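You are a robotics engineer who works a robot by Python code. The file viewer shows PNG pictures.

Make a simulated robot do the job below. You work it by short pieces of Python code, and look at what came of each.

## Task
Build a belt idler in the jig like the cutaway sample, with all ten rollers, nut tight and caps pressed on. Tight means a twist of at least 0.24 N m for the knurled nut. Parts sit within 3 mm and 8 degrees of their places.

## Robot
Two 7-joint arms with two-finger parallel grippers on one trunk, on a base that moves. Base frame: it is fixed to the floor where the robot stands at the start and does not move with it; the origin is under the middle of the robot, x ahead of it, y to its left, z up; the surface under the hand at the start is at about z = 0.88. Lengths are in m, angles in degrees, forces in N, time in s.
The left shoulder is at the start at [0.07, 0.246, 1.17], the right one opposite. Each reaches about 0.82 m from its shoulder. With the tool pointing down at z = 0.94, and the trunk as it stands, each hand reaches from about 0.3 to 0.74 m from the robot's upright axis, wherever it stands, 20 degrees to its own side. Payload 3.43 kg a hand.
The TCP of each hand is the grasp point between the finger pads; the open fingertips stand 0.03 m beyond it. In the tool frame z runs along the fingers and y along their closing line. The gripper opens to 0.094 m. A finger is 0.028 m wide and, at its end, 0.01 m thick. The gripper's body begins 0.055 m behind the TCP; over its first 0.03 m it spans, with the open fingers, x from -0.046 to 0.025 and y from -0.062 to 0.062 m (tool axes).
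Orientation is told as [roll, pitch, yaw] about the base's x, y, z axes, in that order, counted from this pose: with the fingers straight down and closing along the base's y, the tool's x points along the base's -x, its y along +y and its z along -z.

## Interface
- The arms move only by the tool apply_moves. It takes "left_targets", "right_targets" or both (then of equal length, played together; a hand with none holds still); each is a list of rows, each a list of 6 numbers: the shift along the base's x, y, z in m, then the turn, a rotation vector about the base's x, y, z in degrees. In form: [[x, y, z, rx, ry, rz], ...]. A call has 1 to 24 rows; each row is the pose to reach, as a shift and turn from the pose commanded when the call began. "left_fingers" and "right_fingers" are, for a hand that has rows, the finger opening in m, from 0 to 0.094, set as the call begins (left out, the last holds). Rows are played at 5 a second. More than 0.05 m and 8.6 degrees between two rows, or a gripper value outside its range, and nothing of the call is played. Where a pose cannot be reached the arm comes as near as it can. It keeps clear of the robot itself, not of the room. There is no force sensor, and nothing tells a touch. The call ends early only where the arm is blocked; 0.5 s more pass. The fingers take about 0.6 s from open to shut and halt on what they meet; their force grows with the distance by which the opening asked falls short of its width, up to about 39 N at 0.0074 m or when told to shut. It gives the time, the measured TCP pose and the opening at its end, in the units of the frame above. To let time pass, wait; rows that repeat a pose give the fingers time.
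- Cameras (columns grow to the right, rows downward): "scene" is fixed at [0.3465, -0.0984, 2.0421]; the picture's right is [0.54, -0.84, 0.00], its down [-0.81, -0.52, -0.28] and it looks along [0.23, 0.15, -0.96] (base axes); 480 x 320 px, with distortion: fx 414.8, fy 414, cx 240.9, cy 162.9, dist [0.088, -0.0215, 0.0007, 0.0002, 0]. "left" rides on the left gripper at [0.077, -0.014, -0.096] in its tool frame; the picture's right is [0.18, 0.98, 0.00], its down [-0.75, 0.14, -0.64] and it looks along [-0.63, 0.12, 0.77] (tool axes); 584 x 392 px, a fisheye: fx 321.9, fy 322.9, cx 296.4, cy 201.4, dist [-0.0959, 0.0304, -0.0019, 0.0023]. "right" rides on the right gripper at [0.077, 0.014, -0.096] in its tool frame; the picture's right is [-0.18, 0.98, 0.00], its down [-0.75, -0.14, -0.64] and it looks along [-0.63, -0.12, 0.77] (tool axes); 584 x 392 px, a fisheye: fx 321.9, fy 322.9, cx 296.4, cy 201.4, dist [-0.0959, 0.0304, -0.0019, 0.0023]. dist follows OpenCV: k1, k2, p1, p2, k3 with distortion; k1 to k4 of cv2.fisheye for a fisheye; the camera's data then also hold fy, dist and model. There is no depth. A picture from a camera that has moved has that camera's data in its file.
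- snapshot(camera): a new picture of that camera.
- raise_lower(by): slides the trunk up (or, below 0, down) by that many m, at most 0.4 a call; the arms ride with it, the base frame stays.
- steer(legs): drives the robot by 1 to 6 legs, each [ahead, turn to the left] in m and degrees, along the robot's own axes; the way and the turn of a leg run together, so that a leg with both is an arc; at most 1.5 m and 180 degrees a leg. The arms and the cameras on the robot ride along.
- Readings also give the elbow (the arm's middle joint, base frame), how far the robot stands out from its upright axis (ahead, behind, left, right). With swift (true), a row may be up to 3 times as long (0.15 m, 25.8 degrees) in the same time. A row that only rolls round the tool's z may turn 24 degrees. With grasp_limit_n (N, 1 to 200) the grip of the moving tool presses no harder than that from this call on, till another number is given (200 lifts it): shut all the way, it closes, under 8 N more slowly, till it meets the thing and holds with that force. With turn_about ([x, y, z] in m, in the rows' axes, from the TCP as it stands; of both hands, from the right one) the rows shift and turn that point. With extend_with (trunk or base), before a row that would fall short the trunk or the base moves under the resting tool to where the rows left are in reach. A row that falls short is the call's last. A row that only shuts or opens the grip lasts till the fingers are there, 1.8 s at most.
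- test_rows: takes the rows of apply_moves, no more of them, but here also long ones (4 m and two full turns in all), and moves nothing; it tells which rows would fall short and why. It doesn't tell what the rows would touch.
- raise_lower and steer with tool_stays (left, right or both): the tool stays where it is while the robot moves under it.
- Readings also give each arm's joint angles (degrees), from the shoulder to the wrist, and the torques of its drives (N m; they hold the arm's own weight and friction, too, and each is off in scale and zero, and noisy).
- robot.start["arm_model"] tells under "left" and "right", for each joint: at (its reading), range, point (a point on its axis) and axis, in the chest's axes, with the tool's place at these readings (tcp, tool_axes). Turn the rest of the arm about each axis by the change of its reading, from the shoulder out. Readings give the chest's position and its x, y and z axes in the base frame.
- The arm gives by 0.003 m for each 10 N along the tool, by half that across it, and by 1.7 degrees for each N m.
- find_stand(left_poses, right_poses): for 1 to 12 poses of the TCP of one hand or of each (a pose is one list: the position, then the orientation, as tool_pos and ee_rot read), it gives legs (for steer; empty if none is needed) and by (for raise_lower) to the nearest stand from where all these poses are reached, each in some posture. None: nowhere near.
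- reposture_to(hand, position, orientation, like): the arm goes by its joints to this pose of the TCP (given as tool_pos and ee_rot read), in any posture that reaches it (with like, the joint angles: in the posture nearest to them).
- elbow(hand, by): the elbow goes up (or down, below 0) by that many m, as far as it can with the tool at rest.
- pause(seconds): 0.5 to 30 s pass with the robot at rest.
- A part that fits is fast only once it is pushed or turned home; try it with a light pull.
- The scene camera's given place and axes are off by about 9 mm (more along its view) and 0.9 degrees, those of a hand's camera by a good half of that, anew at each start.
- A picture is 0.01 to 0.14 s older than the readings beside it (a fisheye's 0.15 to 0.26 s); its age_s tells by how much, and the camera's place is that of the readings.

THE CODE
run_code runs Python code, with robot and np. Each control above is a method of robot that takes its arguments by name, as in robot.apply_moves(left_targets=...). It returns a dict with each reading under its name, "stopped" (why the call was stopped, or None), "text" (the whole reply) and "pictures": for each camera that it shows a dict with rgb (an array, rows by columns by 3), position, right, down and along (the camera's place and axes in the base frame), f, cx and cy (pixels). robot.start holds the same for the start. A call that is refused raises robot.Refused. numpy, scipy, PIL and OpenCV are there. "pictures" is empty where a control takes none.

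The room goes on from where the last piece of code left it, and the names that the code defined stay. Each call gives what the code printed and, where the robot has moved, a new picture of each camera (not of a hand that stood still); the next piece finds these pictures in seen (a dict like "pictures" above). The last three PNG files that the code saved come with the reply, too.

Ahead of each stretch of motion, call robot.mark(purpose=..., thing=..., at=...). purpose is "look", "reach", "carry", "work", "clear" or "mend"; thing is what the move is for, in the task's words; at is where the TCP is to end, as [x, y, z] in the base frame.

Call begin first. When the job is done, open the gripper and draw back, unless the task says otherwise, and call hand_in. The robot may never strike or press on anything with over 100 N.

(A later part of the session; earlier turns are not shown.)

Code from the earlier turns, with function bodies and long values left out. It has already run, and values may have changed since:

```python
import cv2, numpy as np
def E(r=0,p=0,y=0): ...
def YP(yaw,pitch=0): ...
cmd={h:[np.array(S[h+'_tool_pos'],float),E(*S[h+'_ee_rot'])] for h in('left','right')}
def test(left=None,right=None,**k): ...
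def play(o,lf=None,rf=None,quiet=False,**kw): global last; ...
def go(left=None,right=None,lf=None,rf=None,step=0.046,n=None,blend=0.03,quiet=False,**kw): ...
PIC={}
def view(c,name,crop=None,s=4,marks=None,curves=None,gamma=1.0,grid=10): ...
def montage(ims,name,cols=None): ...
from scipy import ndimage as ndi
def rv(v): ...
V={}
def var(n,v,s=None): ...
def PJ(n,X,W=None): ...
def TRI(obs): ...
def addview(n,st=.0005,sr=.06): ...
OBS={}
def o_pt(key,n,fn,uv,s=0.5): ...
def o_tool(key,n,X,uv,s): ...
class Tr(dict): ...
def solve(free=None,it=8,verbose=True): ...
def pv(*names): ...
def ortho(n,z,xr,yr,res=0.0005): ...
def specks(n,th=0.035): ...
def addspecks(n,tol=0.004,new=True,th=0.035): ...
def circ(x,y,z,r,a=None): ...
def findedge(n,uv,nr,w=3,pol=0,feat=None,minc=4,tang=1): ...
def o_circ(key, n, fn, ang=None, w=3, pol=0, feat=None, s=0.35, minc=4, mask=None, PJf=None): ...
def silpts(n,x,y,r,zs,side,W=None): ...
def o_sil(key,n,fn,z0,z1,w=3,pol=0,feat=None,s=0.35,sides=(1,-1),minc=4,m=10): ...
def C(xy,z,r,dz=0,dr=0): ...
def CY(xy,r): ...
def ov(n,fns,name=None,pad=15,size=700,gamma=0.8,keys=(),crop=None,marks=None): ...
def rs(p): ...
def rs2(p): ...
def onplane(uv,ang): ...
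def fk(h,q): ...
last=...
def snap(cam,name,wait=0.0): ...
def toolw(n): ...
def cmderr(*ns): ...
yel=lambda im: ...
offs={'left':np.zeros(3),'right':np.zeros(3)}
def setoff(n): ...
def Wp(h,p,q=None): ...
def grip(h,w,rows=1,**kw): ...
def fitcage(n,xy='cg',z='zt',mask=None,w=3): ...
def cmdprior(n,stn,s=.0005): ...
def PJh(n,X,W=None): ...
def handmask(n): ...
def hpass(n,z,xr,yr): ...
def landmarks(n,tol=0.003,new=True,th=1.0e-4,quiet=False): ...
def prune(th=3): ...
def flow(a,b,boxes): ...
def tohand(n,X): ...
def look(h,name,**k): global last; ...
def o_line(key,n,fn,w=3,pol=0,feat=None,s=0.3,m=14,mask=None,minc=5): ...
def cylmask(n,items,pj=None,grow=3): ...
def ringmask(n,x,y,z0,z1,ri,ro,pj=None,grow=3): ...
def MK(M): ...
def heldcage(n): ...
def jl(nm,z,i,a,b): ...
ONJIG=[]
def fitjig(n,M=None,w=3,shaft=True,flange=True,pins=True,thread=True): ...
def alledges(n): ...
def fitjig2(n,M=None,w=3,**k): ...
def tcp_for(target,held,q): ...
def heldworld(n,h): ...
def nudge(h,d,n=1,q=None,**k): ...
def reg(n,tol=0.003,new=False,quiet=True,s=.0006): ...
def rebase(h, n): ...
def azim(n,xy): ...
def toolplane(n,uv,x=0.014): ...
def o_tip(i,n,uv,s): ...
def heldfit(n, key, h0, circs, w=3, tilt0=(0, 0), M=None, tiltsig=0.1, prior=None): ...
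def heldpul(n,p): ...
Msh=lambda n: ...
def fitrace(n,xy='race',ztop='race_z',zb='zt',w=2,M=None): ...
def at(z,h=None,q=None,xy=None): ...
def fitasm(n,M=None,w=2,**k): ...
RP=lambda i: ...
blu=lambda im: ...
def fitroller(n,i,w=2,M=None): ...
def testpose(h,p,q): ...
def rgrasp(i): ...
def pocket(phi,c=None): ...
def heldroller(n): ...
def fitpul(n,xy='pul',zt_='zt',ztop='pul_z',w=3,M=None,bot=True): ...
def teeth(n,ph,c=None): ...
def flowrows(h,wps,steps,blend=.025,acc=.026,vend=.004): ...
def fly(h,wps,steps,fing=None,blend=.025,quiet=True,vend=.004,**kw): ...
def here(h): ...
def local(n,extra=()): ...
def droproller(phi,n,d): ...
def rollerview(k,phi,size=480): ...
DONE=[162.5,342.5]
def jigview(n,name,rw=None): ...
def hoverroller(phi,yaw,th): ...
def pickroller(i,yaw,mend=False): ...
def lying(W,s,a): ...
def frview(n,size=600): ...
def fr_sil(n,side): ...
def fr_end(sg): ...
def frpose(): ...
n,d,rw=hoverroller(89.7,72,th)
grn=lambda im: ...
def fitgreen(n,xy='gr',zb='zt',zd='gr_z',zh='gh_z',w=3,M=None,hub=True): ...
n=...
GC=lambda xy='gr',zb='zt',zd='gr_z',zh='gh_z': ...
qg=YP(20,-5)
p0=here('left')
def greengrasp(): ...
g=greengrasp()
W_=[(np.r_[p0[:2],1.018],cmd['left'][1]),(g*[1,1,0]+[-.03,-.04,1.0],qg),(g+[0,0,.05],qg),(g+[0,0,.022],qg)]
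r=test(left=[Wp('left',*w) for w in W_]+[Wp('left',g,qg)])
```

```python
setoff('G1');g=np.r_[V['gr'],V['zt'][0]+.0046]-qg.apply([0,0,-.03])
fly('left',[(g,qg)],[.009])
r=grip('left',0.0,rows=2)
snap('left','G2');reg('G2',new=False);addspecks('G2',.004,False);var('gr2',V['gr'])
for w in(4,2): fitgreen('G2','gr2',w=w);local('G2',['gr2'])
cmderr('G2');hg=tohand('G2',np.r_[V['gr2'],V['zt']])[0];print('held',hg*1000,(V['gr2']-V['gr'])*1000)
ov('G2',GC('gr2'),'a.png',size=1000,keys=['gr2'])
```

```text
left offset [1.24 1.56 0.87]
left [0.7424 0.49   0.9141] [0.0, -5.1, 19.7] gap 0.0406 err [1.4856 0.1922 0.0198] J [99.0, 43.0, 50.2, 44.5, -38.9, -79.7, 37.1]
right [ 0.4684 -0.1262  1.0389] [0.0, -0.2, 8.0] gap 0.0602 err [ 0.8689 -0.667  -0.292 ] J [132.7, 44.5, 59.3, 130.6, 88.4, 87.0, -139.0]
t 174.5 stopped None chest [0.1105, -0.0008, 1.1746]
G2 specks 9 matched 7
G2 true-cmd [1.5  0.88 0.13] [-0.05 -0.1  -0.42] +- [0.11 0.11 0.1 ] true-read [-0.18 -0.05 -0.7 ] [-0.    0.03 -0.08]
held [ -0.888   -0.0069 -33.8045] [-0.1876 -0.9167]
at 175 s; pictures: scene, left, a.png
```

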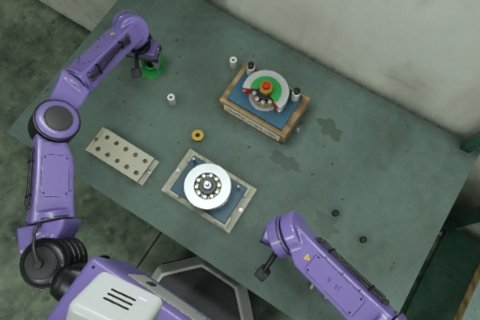

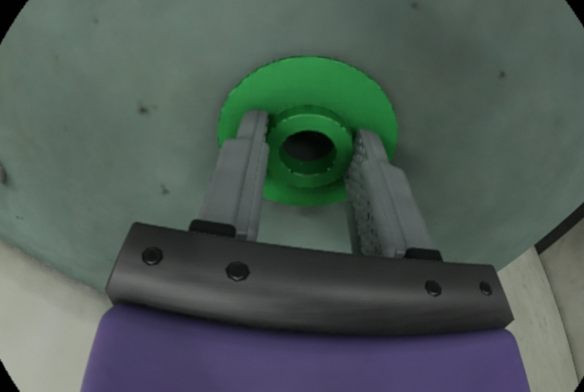

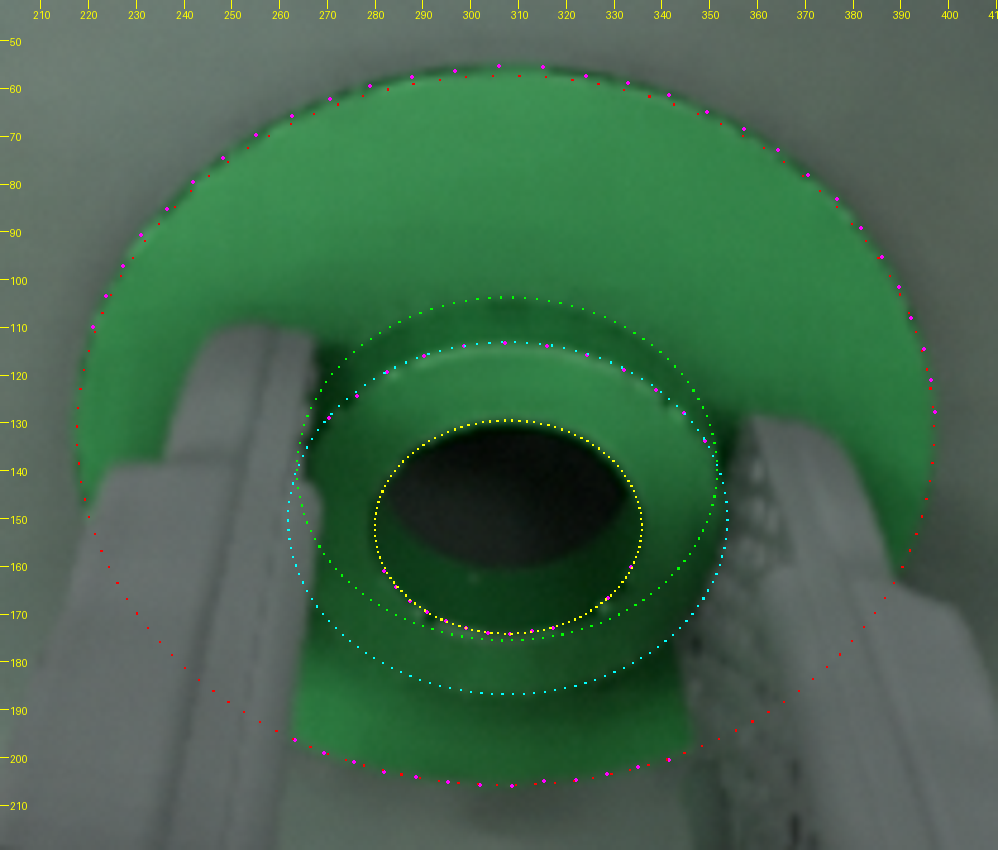

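```python
snap('scene','scene3');snap('right','R23');reg('R23')
montage([view(PIC['scene3'],None,(180,158,236,214),12),view(PIC['R23'],None,(505,105,584,195),7.5,gamma=.7)],'b.png')
qc=YP(0,-5);p0=here('left');offs['left']=np.array([.0014,.001,.0008]);p0=here('left')
robot.mark(purpose='carry',thing='green cover',at=list(at(.9352,hg,qc)))
fly('left',[(p0+[0,0,.02],qg),(p0+[-.02,-.02,.1],qg),(at(.992,hg,qc)+[.03,.05,.003],qc),(at(.99,hg,qc),qc),(at(.951,hg,qc),qc)],[.015,.04,.045,.025,.012],blend=.014,quiet=False)
look('left','G3')
Hg=V['gh_z'][0]-V['zt'][0]
GCIRC=[(.0023,V['gr_r'][0],np.arange(-85,86,5),-1,.5,grn),(0,V['gr_r'][0],180+np.arange(-80,81,5),-1,.5,grn),(Hg,V['gh_r'][0],180+np.arange(-60,61,10),-1,.7)]
a=heldfit('G2','green',hg,GCIRC,tilt0=(0,np.radians(5)),tiltsig=1);b=heldfit('G3','green',hg,GCIRC,tilt0=(0,np.radians(5)),tiltsig=1)
Mg=lambda n:ndi.binary_dilation(grn(PIC[n]['rgb'].astype(float))>35,iterations=4)
for w in(3,2): fitasm('G3',Mg('G3'),w);local('G3')
cmderr('G3');gw=heldworld('G3',hg+(b[:3]-a[:3]));print('cover-axle',(gw-np.r_[V['sh'],V['rj_z']])*1000)
view(PIC['G3'],'a.png',(130,0,480,240),4.5,marks=alledges('G3'),curves=[PJ('G3',circ(*gw,V['gr_r'][0])),PJ('G3',circ(*C('sh','sh_z','th_r')(V)))],gamma=.7)
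```

```text
left [0.5063 0.1189 0.9848] [0.1, -4.9, -0.1] gap 0.0406 err [ 1.0168 -0.4624  0.8467] J [127.1, 38.5, 53.3, 126.6, -56.5, -75.4, 98.2]
right [ 0.4686 -0.1262  1.0388] [0.0, -0.2, 8.0] gap 0.0602 err [ 1.0689 -0.667  -0.392 ] J [132.6, 44.5, 59.2, 130.6, 88.3, 86.8, -138.9]
t 178.6 stopped None chest [0.1109, 0.0018, 1.1756]
green held [ -1.33  -0.13 -32.69] tilt [-0.19  5.78] +- [0.11 0.08 0.28] [0.39 0.22] rms 0.62 56
green held [ -1.15  -0.1  -33.04] tilt [-0.12  5.96] +- [0.12 0.09 0.31] [0.4  0.25] rms 0.68 53
G3 true-cmd [1.5  0.91 1.07] [ 0.12 -0.08 -0.1 ] +- [0.1  0.07 0.07] true-read [-1.33  1.51 -0.38] [-0.01 -0.01  0.06]
cover-axle [ 0.3617  0.0151 15.7639]
at 179 s; pictures: scene, left, b.png, a.png
```

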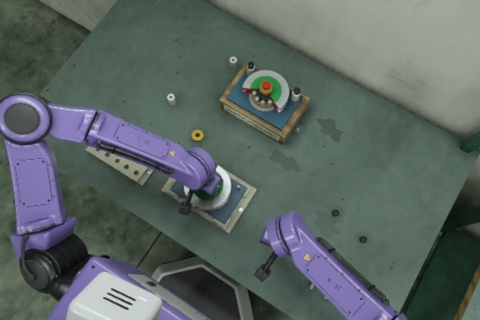

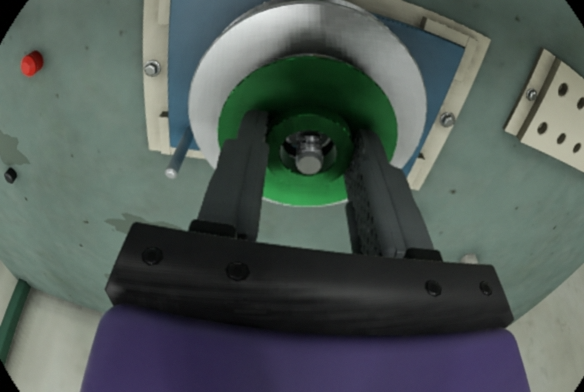

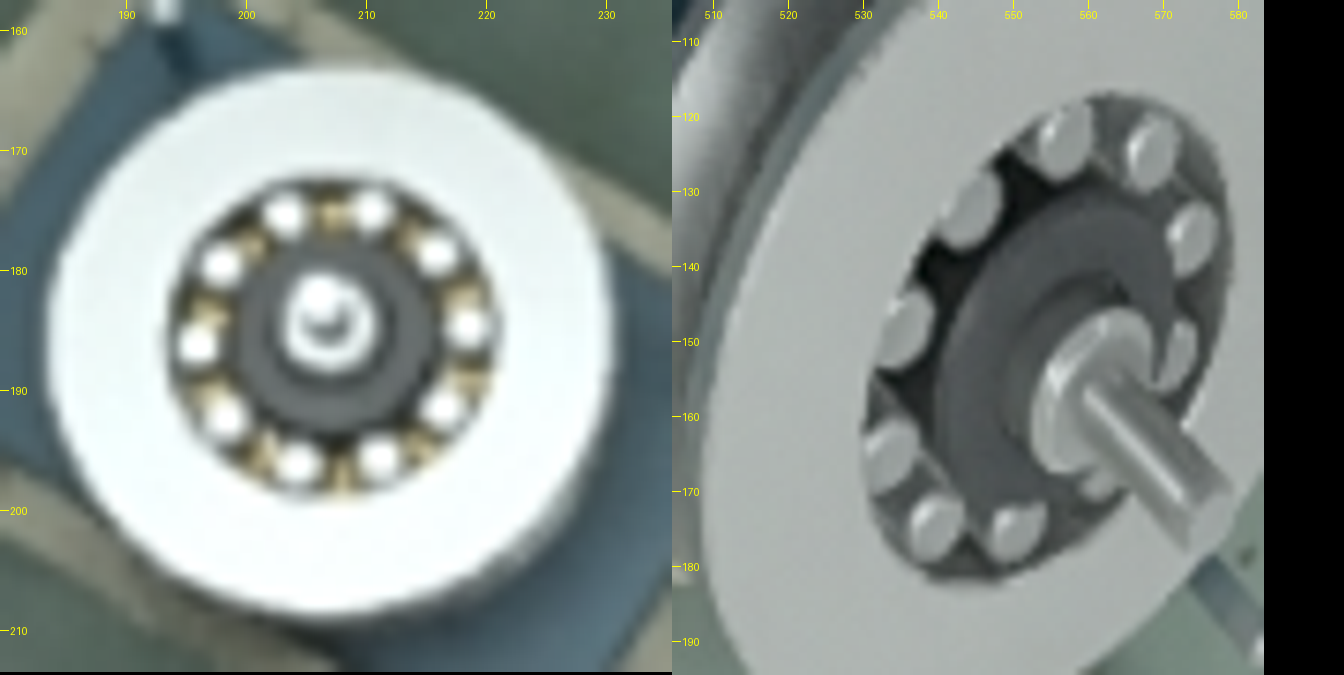

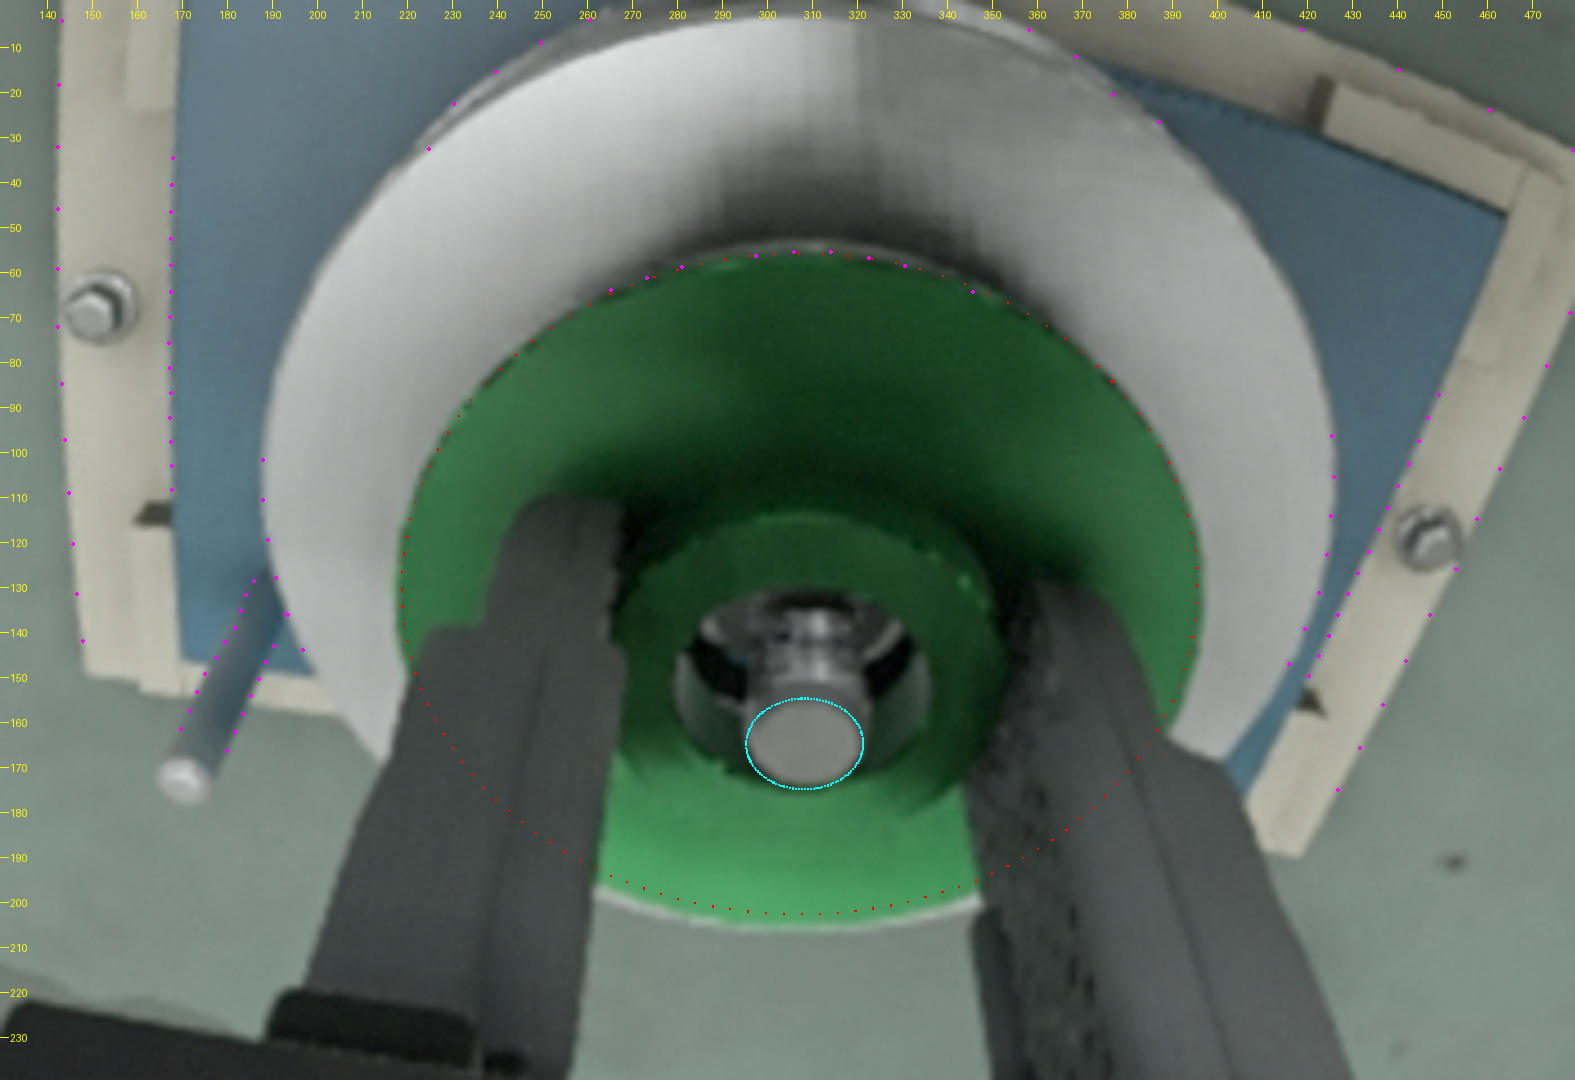

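```python
c0=cmd['left'][0].copy()
r=go(left=[(c0+[-.0002,0,-.002],None),(c0+[-.0002,0,-.0152],None)],step=0.0045,blend=.001)
look('left','G4')
b=heldfit('G4','green',hg,GCIRC,tilt0=(0,np.radians(5)),tiltsig=1)
for w in(3,2): fitasm('G4',Mg('G4'),w);local('G4')
cmderr('G4');gw=heldworld('G4',hg+(b[:3]-a[:3]));print('cover-axle',(gw-np.r_[V['sh'],V['rj_z']])*1000)
view(PIC['G4'],'a.png',(180,20,430,240),4.5,gamma=.7)
```

```text
left [0.5066 0.1186 0.9703] [0.1, -5.0, -0.2] gap 0.0406 err [ 1.5168 -0.7624  1.5467] J [125.7, 37.7, 52.2, 126.6, -59.4, -73.4, 98.6]
right [ 0.4683 -0.1261  1.0389] [0.0, -0.2, 8.1] gap 0.0602 err [ 0.7689 -0.567  -0.292 ] J [132.6, 44.5, 59.2, 130.6, 88.3, 86.8, -138.9]
t 180.4 stopped None chest [0.1105, 0.0018, 1.1756]
green held [ -1.02  -0.09 -33.16] tilt [-0.12  5.98] +- [0.12 0.09 0.32] [0.43 0.27] rms 0.63 48
G4 true-cmd [1.7  0.89 2.02] [ 0.06 -0.09 -0.09] +- [0.1  0.08 0.06] true-read [-0.71  2.01 -1.22] [-0.07  0.04  0.02]
cover-axle [ 0.5005 -0.0289  1.4027]
at 181 s; pictures: scene, left, a.png
```

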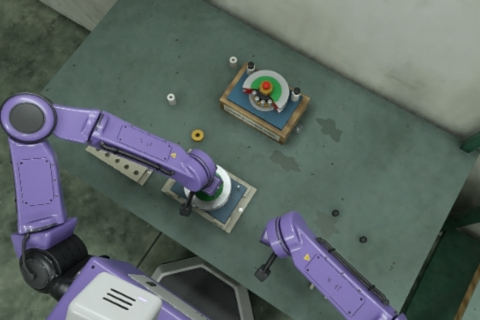

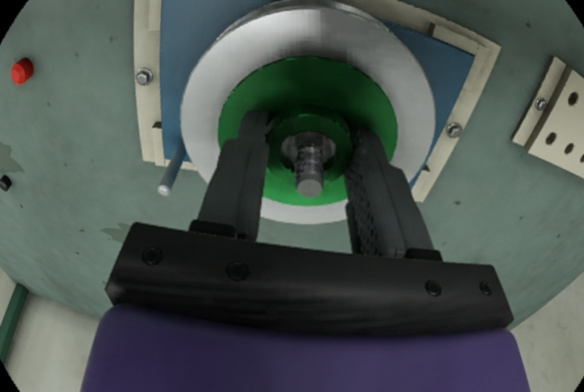

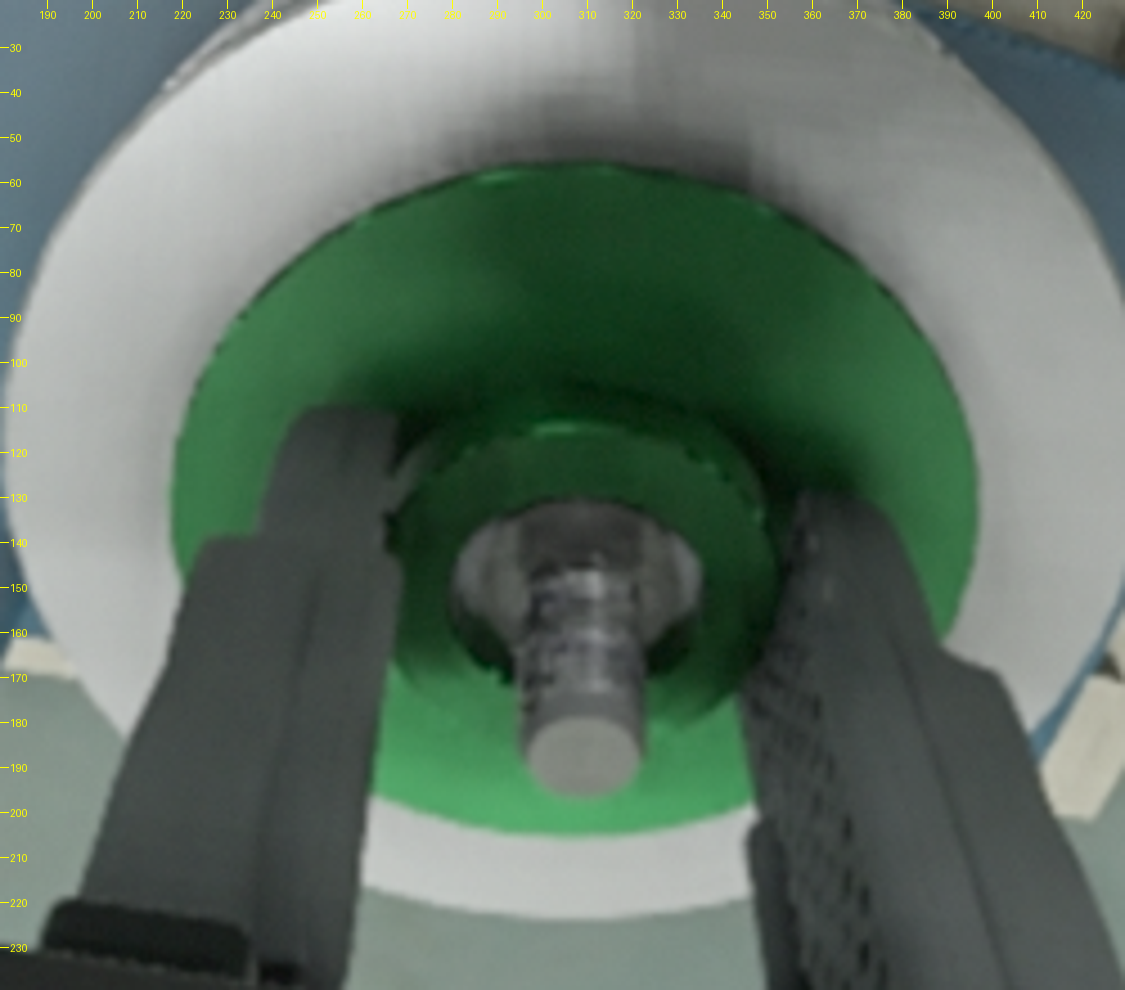

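```python
r=grip('left',0.05,quiet=True);print(r['stopped'])
var('nut',[.6267,.2384]);var('nut_z',.8926);var('nut_r',.018);var('nut_b',.006)
qn=YP(68);offs['left']=np.array([.001,.0012,.0008]);p0=here('left');g=np.r_[V['nut'],V['zt'][0]+.0325]
robot.mark(purpose='reach',thing='knurled nut',at=list(g))
fly('left',[(np.r_[p0[:2],1.018],qc),(g*[1,1,0]+[-.01,-.01,1.0],qn),(g+[0,0,.05],qn),(g+[0,0,.024],qn)],[.025,.047,.035,.016],blend=.02,quiet=False)
look('left','N1',new=True,quiet=False);addspecks('N1',.004,False)
def fitnut(n,xy='nut',zb='zt',zt_='nut_z',w=3,M=None,bore=True):
    M=handmask(n) if M is None else M|handmask(n);mk=MK(M);a0=azim(n,V[xy])
    o_circ(xy+'_f',n,C(xy,zt_,'nut_r',dz=-.0005),a0+np.arange(-85,86,6),w=w,pol=-1,feat=yel,mask=mk,s=.5)
    if zb: o_circ(xy+'_n',n,C(xy,zb,'nut_r',dz=.0005),a0+180+np.arange(-75,76,6),w=w,pol=-1,feat=yel,mask=mk,s=.6)
    if bore: o_circ(xy+'_b',n,C(xy,zt_,'nut_b'),np.arange(0,360,15),w=min(w,2),pol=1,mask=mk,s=.6)
for w in(4,2):
    for n in('N1','F1','K10b','K3b','K9b'): fitnut(n,w=w)
    solve(['v_N1','nut','nut_z','nut_r','nut_b'],verbose=False)
cmderr('N1');pv('nut','nut_z','nut_r','nut_b')
ov('N1',[C('nut','nut_z','nut_r'),C('nut','zt','nut_r'),C('nut','nut_z','nut_b')],'a.png',size=900,keys=['nut'])
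snap('right','R24');reg('R24');fitasm('R24',Mg('R24'),2);local('R24')
var('gj',V['sh']);var('gj_b',V['rj_z'][0]+.0005);var('gj_d',V['gj_b'][0]+.0023);var('gj_h',V['gj_b'][0]+Hg)
ov('R24',GC('gj','gj_b','gj_d','gj_h'),'b.png',size=900,pad=10)
```

```text
None
left [0.6287 0.2386 0.9355] [0.3, 0.1, 67.6] gap 0.0498 err [ 3.      1.4    -0.6616] J [123.5, 38.8, 38.0, 99.2, -46.4, -70.1, 128.7]
right [ 0.4686 -0.1261  1.0388] [0.0, -0.1, 8.0] gap 0.0602 err [ 1.0689 -0.567  -0.392 ] J [132.7, 44.5, 59.3, 130.6, 88.4, 87.0, -139.0]
t 185.0 stopped None chest [0.1111, 0.0008, 1.1739]
N1 landmarks matched 6 new 5
N1 specks 5 matched 3
N1 true-cmd [1.42 1.33 0.27] [ 0.04  0.11 -0.47] +- [0.1  0.11 0.17] true-read [ 0.7  -0.64 -0.27] [-0.01 -0.09  0.04]
nut [627.   238.62] +- [0.07 0.06]
nut_z [893.21] +- [0.13]
nut_r [17.67] +- [0.05]
nut_b [6.35] +- [0.06]
at 185 s; pictures: scene, left, a.png, b.png
```

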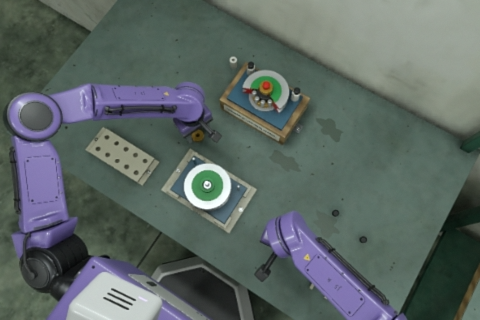

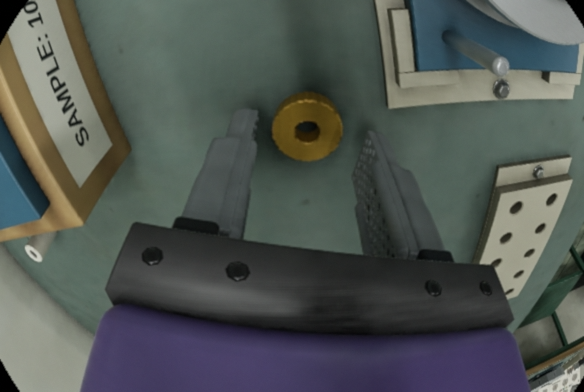

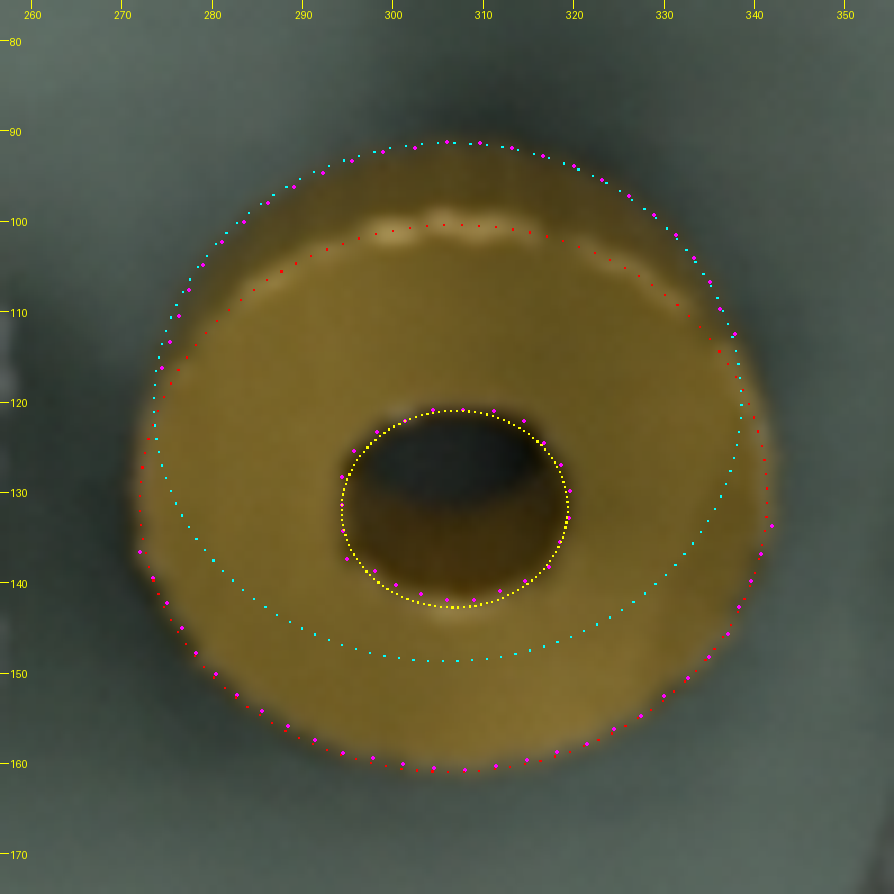

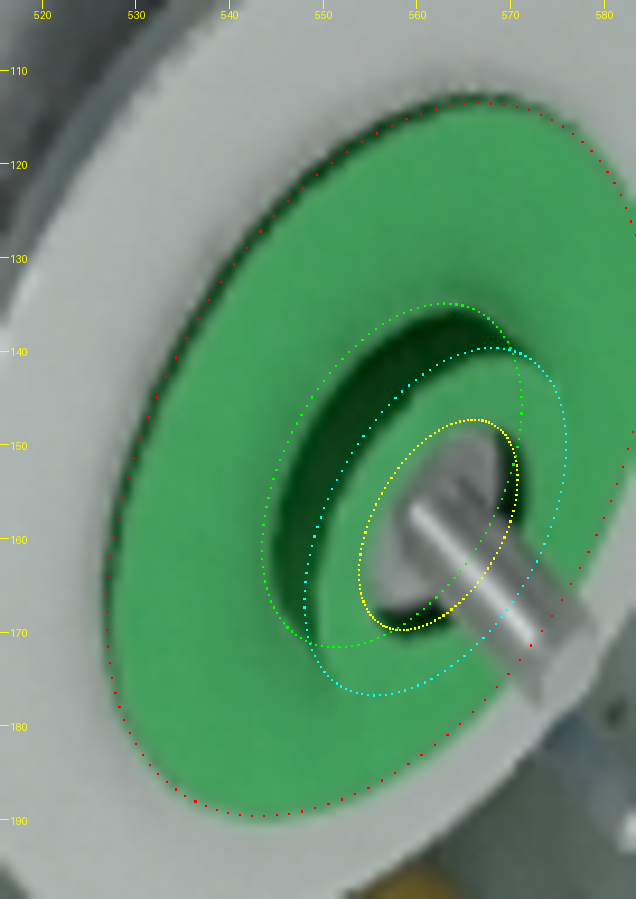

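```python
setoff('N1');g=np.r_[V['nut'],V['zt'][0]+.0332]
fly('left',[(g,qn)],[.01])
r=grip('left',0.0,grasp_limit_n=22)
snap('left','N2');reg('N2');addspecks('N2',.004,False);var('nut2',V['nut'])
for w in(4,2): fitnut('N2','nut2',w=w);local('N2',['nut2'])
cmderr('N2');hn=tohand('N2',np.r_[V['nut2'],V['zt']])[0];print('held',hn*1000,(V['nut2']-V['nut'])*1000)
Hn=V['nut_z'][0]-V['zt'][0]
ov('N2',[C('nut2','nut_z','nut_r'),C('nut2','zt','nut_r'),C('nut2','nut_z','nut_b')],'a.png',size=900,keys=['nut2'],gamma=.6)
```

```text
left offset [1.42 1.33 0.27]
left [0.6268 0.2374 0.9124] [0.3, 0.1, 67.6] gap 0.0352 err [ 1.2125  0.1099 -0.9931] J [121.0, 37.8, 37.0, 98.5, -48.5, -66.6, 127.9]
right [ 0.4684 -0.1263  1.0389] [0.0, -0.2, 8.0] gap 0.0602 err [ 0.8689 -0.767  -0.292 ] J [132.7, 44.5, 59.3, 130.6, 88.4, 87.0, -139.0]
t 187.6 stopped None chest [0.1108, 0.0005, 1.1739]
N2 specks 4 matched 2
N2 true-cmd [1.11 1.41 0.11] [ 0.04  0.22 -0.43] +- [0.16 0.14 0.15] true-read [-0.51 -0.32 -1.2 ] [-0.01  0.   -0.13]
held [ -0.2784  -0.2034 -33.0368] [-0.354  -0.2279]
at 188 s; pictures: scene, left, a.png
```

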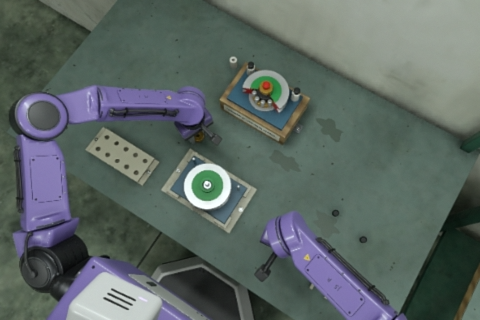

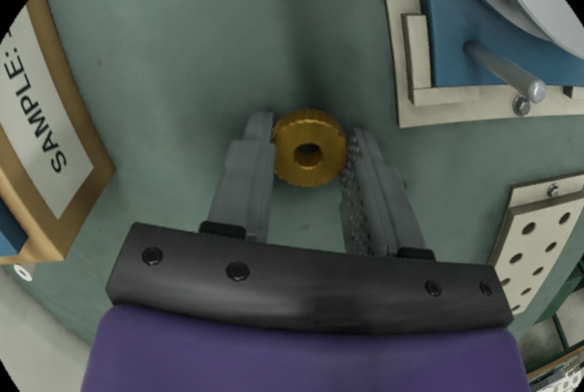

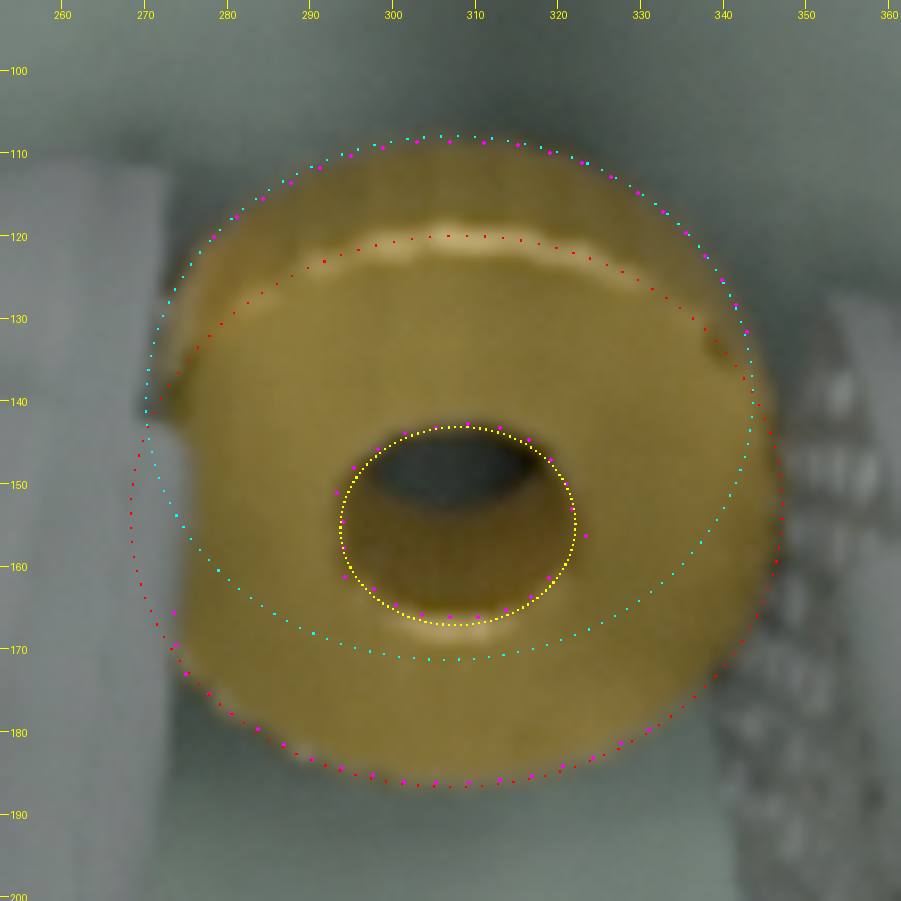

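```python
var('st',V['sh']);var('st_z',V['sh_z'][0]);var('st_r',.0055)
SV=['K2b','K3b','K5b','K8b','K9b','K10b','G3','G4','K3d','K5d','K10d']
for w in(3,1.5):
    for n in SV:
        a0=azim(n,V['st']);o_circ('stt',n,C('st','st_z','st_r'),a0+np.arange(-75,76,15),w=w,mask=MK(handmask(n)),s=.5)
    prune();solve(verbose=False,it=4)
pv('sh','st','st_z','st_r','sh_z','th_r','he_left','pj','rj','rj_z','pinL','pinR')
montage([ov(n,[C('st','st_z','st_r')],size=330,keys=['stt'],pad=12) for n in SV[:10]],'b.png',5)
hn=tohand('N2',np.r_[V['nut2'],V['zt']])[0];print(hn*1000)
offs['left']=np.array([.0011,.0012,.0008]);p0=here('left');ZS=V['st_z'][0]+.0005
tg=at(ZS+.003,hn,qn,V['st'])
robot.mark(purpose='carry',thing='knurled nut',at=list(tg))
fly('left',[(p0+[0,0,.03],qn),(p0+[-.01,-.01,.115],qn),(tg+[0,0,.024],qn),(tg,qn)],[.02,.04,.035,.009],blend=.02,quiet=False)
look('left','N3');snap('right','R25');reg('R25')
NC=[(Hn-.0005,V['nut_r'][0],np.arange(-85,86,6),-1,.5,yel),(.0005,V['nut_r'][0],180+np.arange(-75,76,6),-1,.6,yel)]
a=heldfit('N2','nut',hn,NC,tiltsig=.005);b=heldfit('N3','nut',hn,NC,tiltsig=.005)
ONJIG[:]=[(V['sh'][0],V['sh'][1],.903,.9355,.0655)]
def fitasm(n,M=None,w=2,**k):
    M=np.zeros((392,584),bool) if M is None else M
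    fitjig2(n,M,w=w,shaft=False,flange=False,thread=False);fitpul(n,'pj','fa_z','pj_z',w=w,M=M|Msh(n),bot=False);OBS.pop(('pj_b',n),None)
Mn=lambda n:cylmask(n,[(hn[0],hn[1],hn[2],hn[2]+Hn,.018)],PJh)
for w in(3,2): fitasm('N3',Mn('N3'),w);local('N3')
cmderr('N3');nw=heldworld('N3',hn+b[:3]-a[:3]);print('nut-stud',(nw-np.r_[V['st'],V['st_z']])*1000)
view(PIC['N3'],'a.png',(130,0,480,240),4.5,marks=alledges('N3'),curves=[PJ('N3',circ(*nw,V['nut_r'][0])),PJ('N3',circ(*C('st','st_z','st_r')(V)))],gamma=.7)
```

```text
sh [508.96 120.31] +- [0.25 0.24]
st [508.82 120.44] +- [0.25 0.24]
st_z [970.44] +- [0.35]
st_r [5.75] +- [0.06]
sh_z [971.35] +- [0.37]
th_r [5.6] +- [0.1]
he_left [-2.55 -5.37 -5.07] [-0.58  0.06 -0.15] +- [0.13 0.09 0.26] [0.02 0.02 0.02]
pj [508.35 120.57] +- [0.25 0.23]
rj [508.6 120.8] +- [0.28 0.24]
rj_z [935.46] +- [0.38]
pinL [550.89 194.22] +- [0.26 0.24]
pinR [551.11  46.61] +- [0.27 0.24]
[  0.513   -0.0423 -33.424 ]
left [0.5095 0.1186 1.0053] [0.3, 0.0, 67.6] gap 0.0352 err [ 2.007  -0.1824 -1.2669] J [139.6, 30.1, 43.5, 122.4, -39.4, -68.4, 151.6]
right [ 0.4686 -0.1263  1.0388] [0.0, -0.2, 8.0] gap 0.0602 err [ 1.0689 -0.767  -0.392 ] J [132.6, 44.5, 59.2, 130.6, 88.3, 86.8, -138.9]
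t 190.5 stopped None chest [0.1091, -0.001, 1.1762]
nut held [  0.68   0.05 -33.97] tilt [-0.03  0.02] +- [0.2  0.11 0.32] [0.29 0.28] rms 0.36 41
nut held [  1.17   0.31 -35.23] tilt [-0.02 -0.02] +- [0.22 0.12 0.35] [0.28 0.28] rms 0.87 42
N3 true-cmd [2.04 0.89 0.98] [ 0.08  0.14 -0.4 ] +- [0.12 0.15 0.11] true-read [ 0.59  0.94 -0.69] [ 0.01 -0.05  0.05]
nut-stud [0.8053 0.2853 2.4129]
at 191 s; pictures: scene, left, b.png, a.png
```

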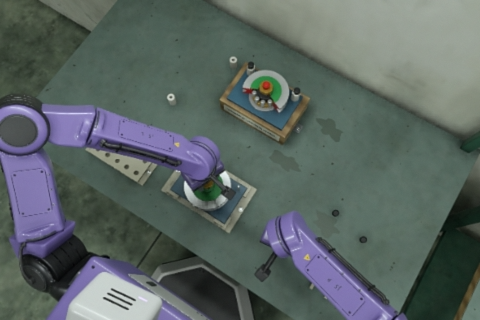

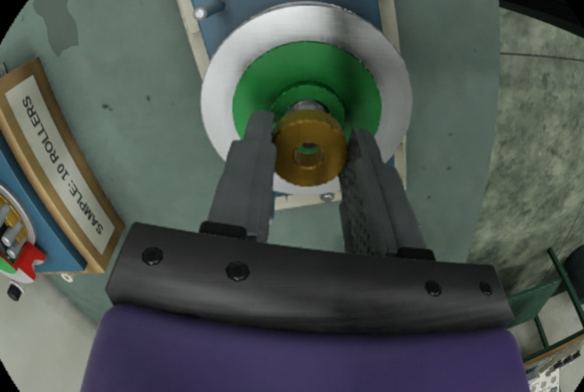

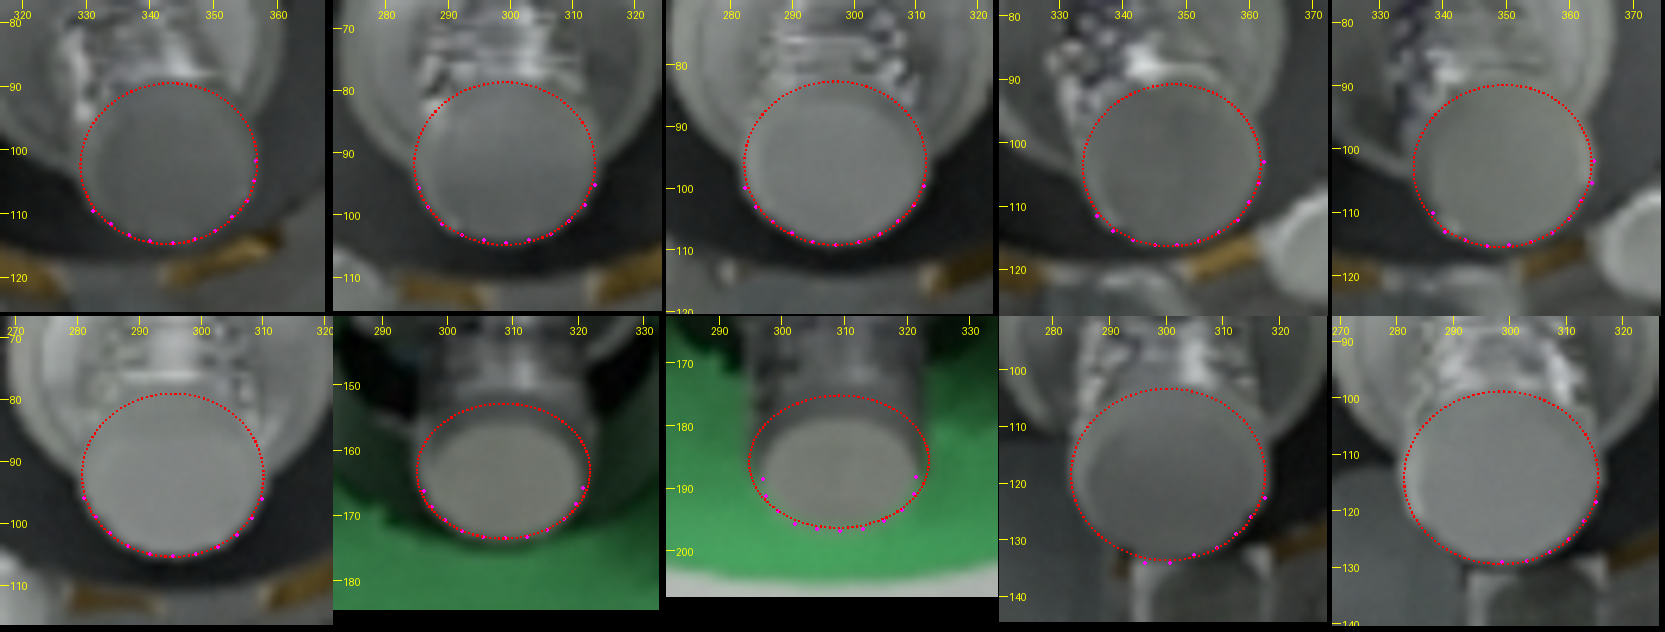

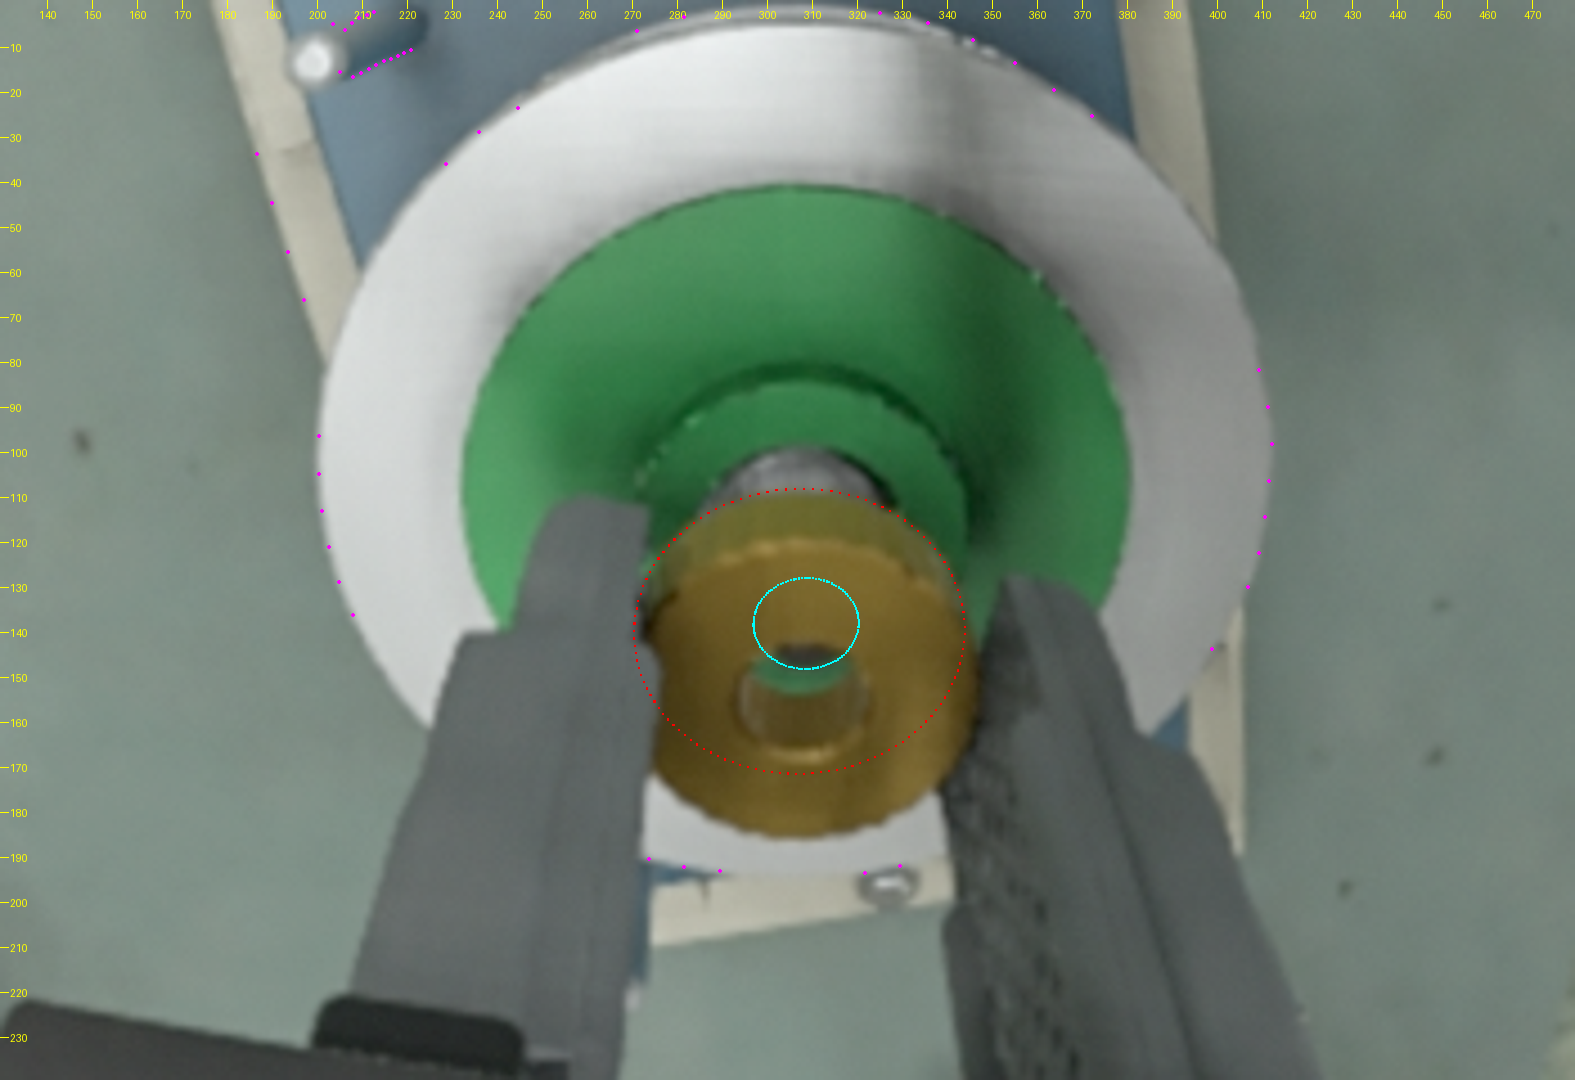

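```python
robot.mark(purpose='work',thing='knurled nut',at=list(at(.947,hn,qn,V['st'])))
c0=cmd['left'][0].copy()
r=go(left=[(c0+[-.0007,.0002,-.001],None),(c0+[-.0007,.0002,-.0045],None)],n=4,blend=.0005)
def nutlook(n,wait=True):
    if wait: look('left',n)
    else: snap('left',n);reg(n)
    for w in(3,2): fitasm(n,Mn(n),w);local(n)
    cmderr(n);nw=heldworld(n,hn);print('nut-stud',(nw-np.r_[V['st'],.9715])*1000,'gap',last['left_finger_gap'],'rot',last['left_ee_rot'],'T',last['left_joint torques'],'J7',last['left_joint angles'][6])
    return nw
nw=nutlook('N4');flow('N3','N4',[(285,112,335,180)])
montage([view(PIC[k],None,(262,95,355,195),8,gamma=.6) for k in('N3','N4')],'a.png')
```

```text
left [0.5096 0.1186 1.0044] [0.3, 0.1, 67.6] gap 0.0352 err [ 2.807  -0.3824  2.3331] J [139.4, 29.9, 43.2, 122.7, -40.0, -67.7, 151.7]
right [ 0.4686 -0.1264  1.0388] [0.0, -0.2, 8.0] gap 0.0602 err [ 1.0689 -0.867  -0.392 ] J [132.6, 44.5, 59.2, 130.6, 88.3, 86.8, -138.9]
t 192.0 stopped None chest [0.1091, -0.001, 1.1762]
N4 true-cmd [1.88 0.92 1.73] [ 0.05  0.19 -0.36] +- [0.12 0.15 0.11] true-read [-0.06  0.78  0.61] [ 0.01 -0.07 -0.06]
nut-stud [-0.0291 -0.0453 -1.1266] gap 0.0352 rot [0.3, 0.1, 67.6] T [13.78, -0.72, 5.33, -3.68, 0.32, 0.21, 0.2] J7 151.7
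(285, 112) [-0.2   0.14] 0.913
at 193 s; pictures: scene, left, a.png
```

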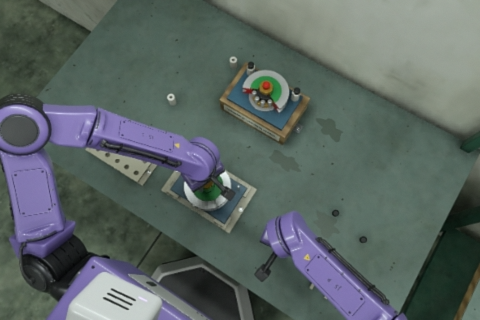

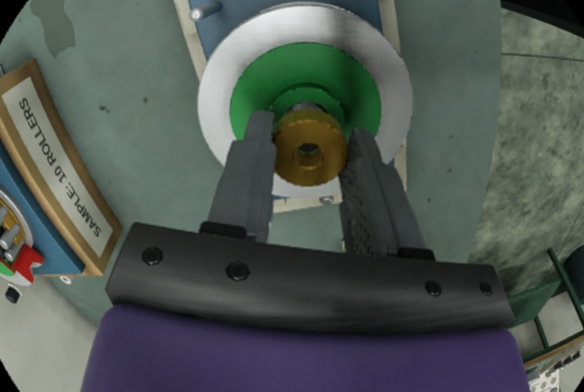

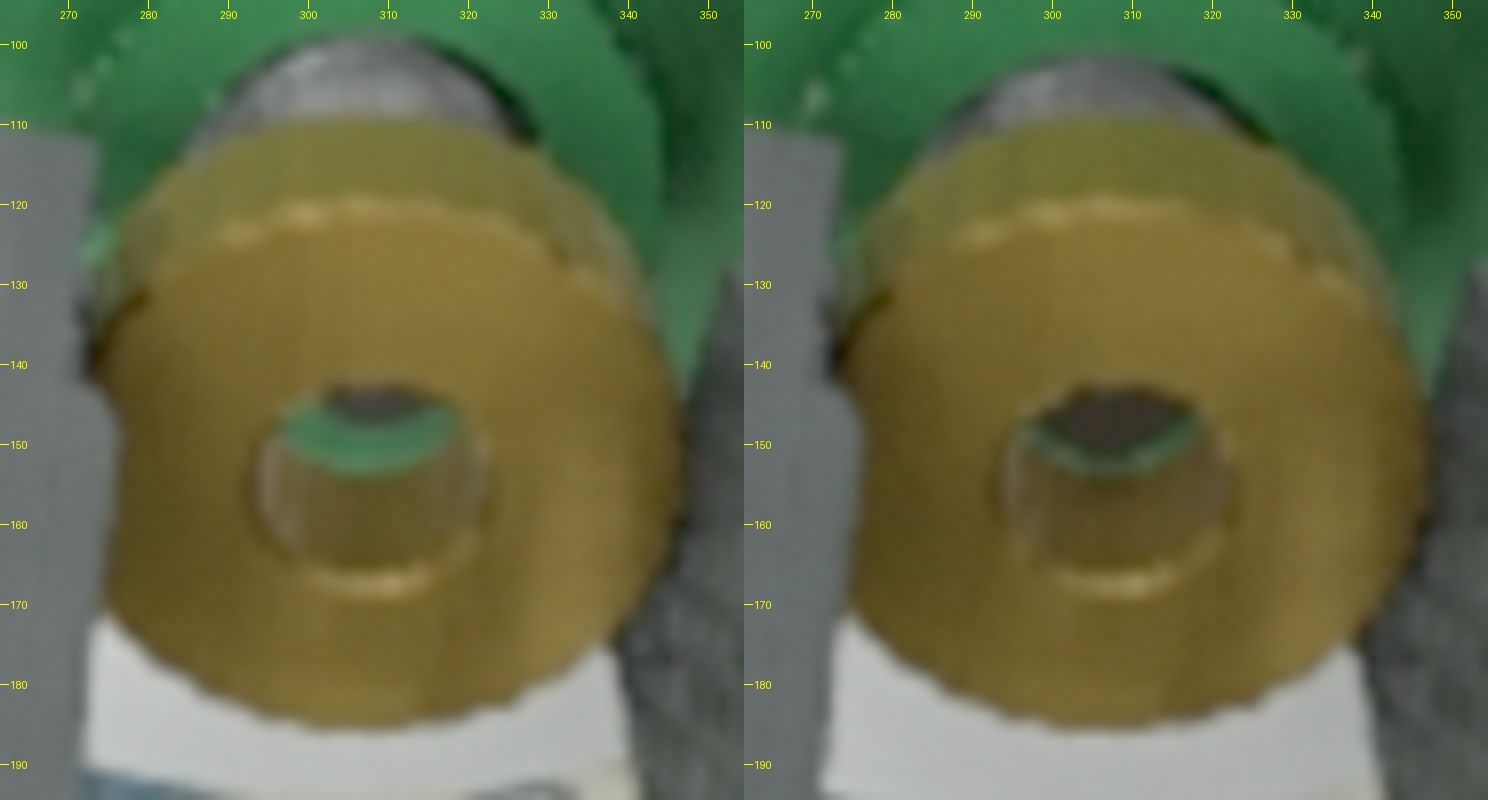

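```python
def screw(deg,dz,rows=None,pure=False,**kw):
    # turn about the nut's axis by deg (negative = clockwise from above) while sinking dz
    c0,q0=cmd['left'];n=rows or int(np.ceil(abs(deg)/(23.5 if pure else 8.4)))
    off=np.array([hn[0],hn[1],0])*(0 if pure else 1);ps=[]
    for k in range(1,n+1):
        q=E(0,0,deg*k/n)*q0;ps.append((c0+q0.apply(off)-q.apply(off)+[0,0,dz*k/n],q))
    return play({'left':ps},quiet=True,**kw)
r=screw(-90,-.0015)
nw=nutlook('N5')
montage([view(PIC[k],None,(262,95,355,195),8,gamma=.6) for k in('N4','N5')],'a.png')
```

```text
N5 true-cmd [1.98 0.87 0.95] [ 0.12 -0.07  0.  ] +- [0.12 0.08 0.08] true-read [-0.14 -0.61  0.23] [-0.03  0.02  0.03]
nut-stud [ 0.2199 -0.065  -3.4111] gap 0.0352 rot [0.1, -0.1, -22.0] T [14.69, -0.94, 6.59, -2.33, 0.3, 0.22, 0.28] J7 75.3
at 196 s; pictures: scene, left, a.png
```

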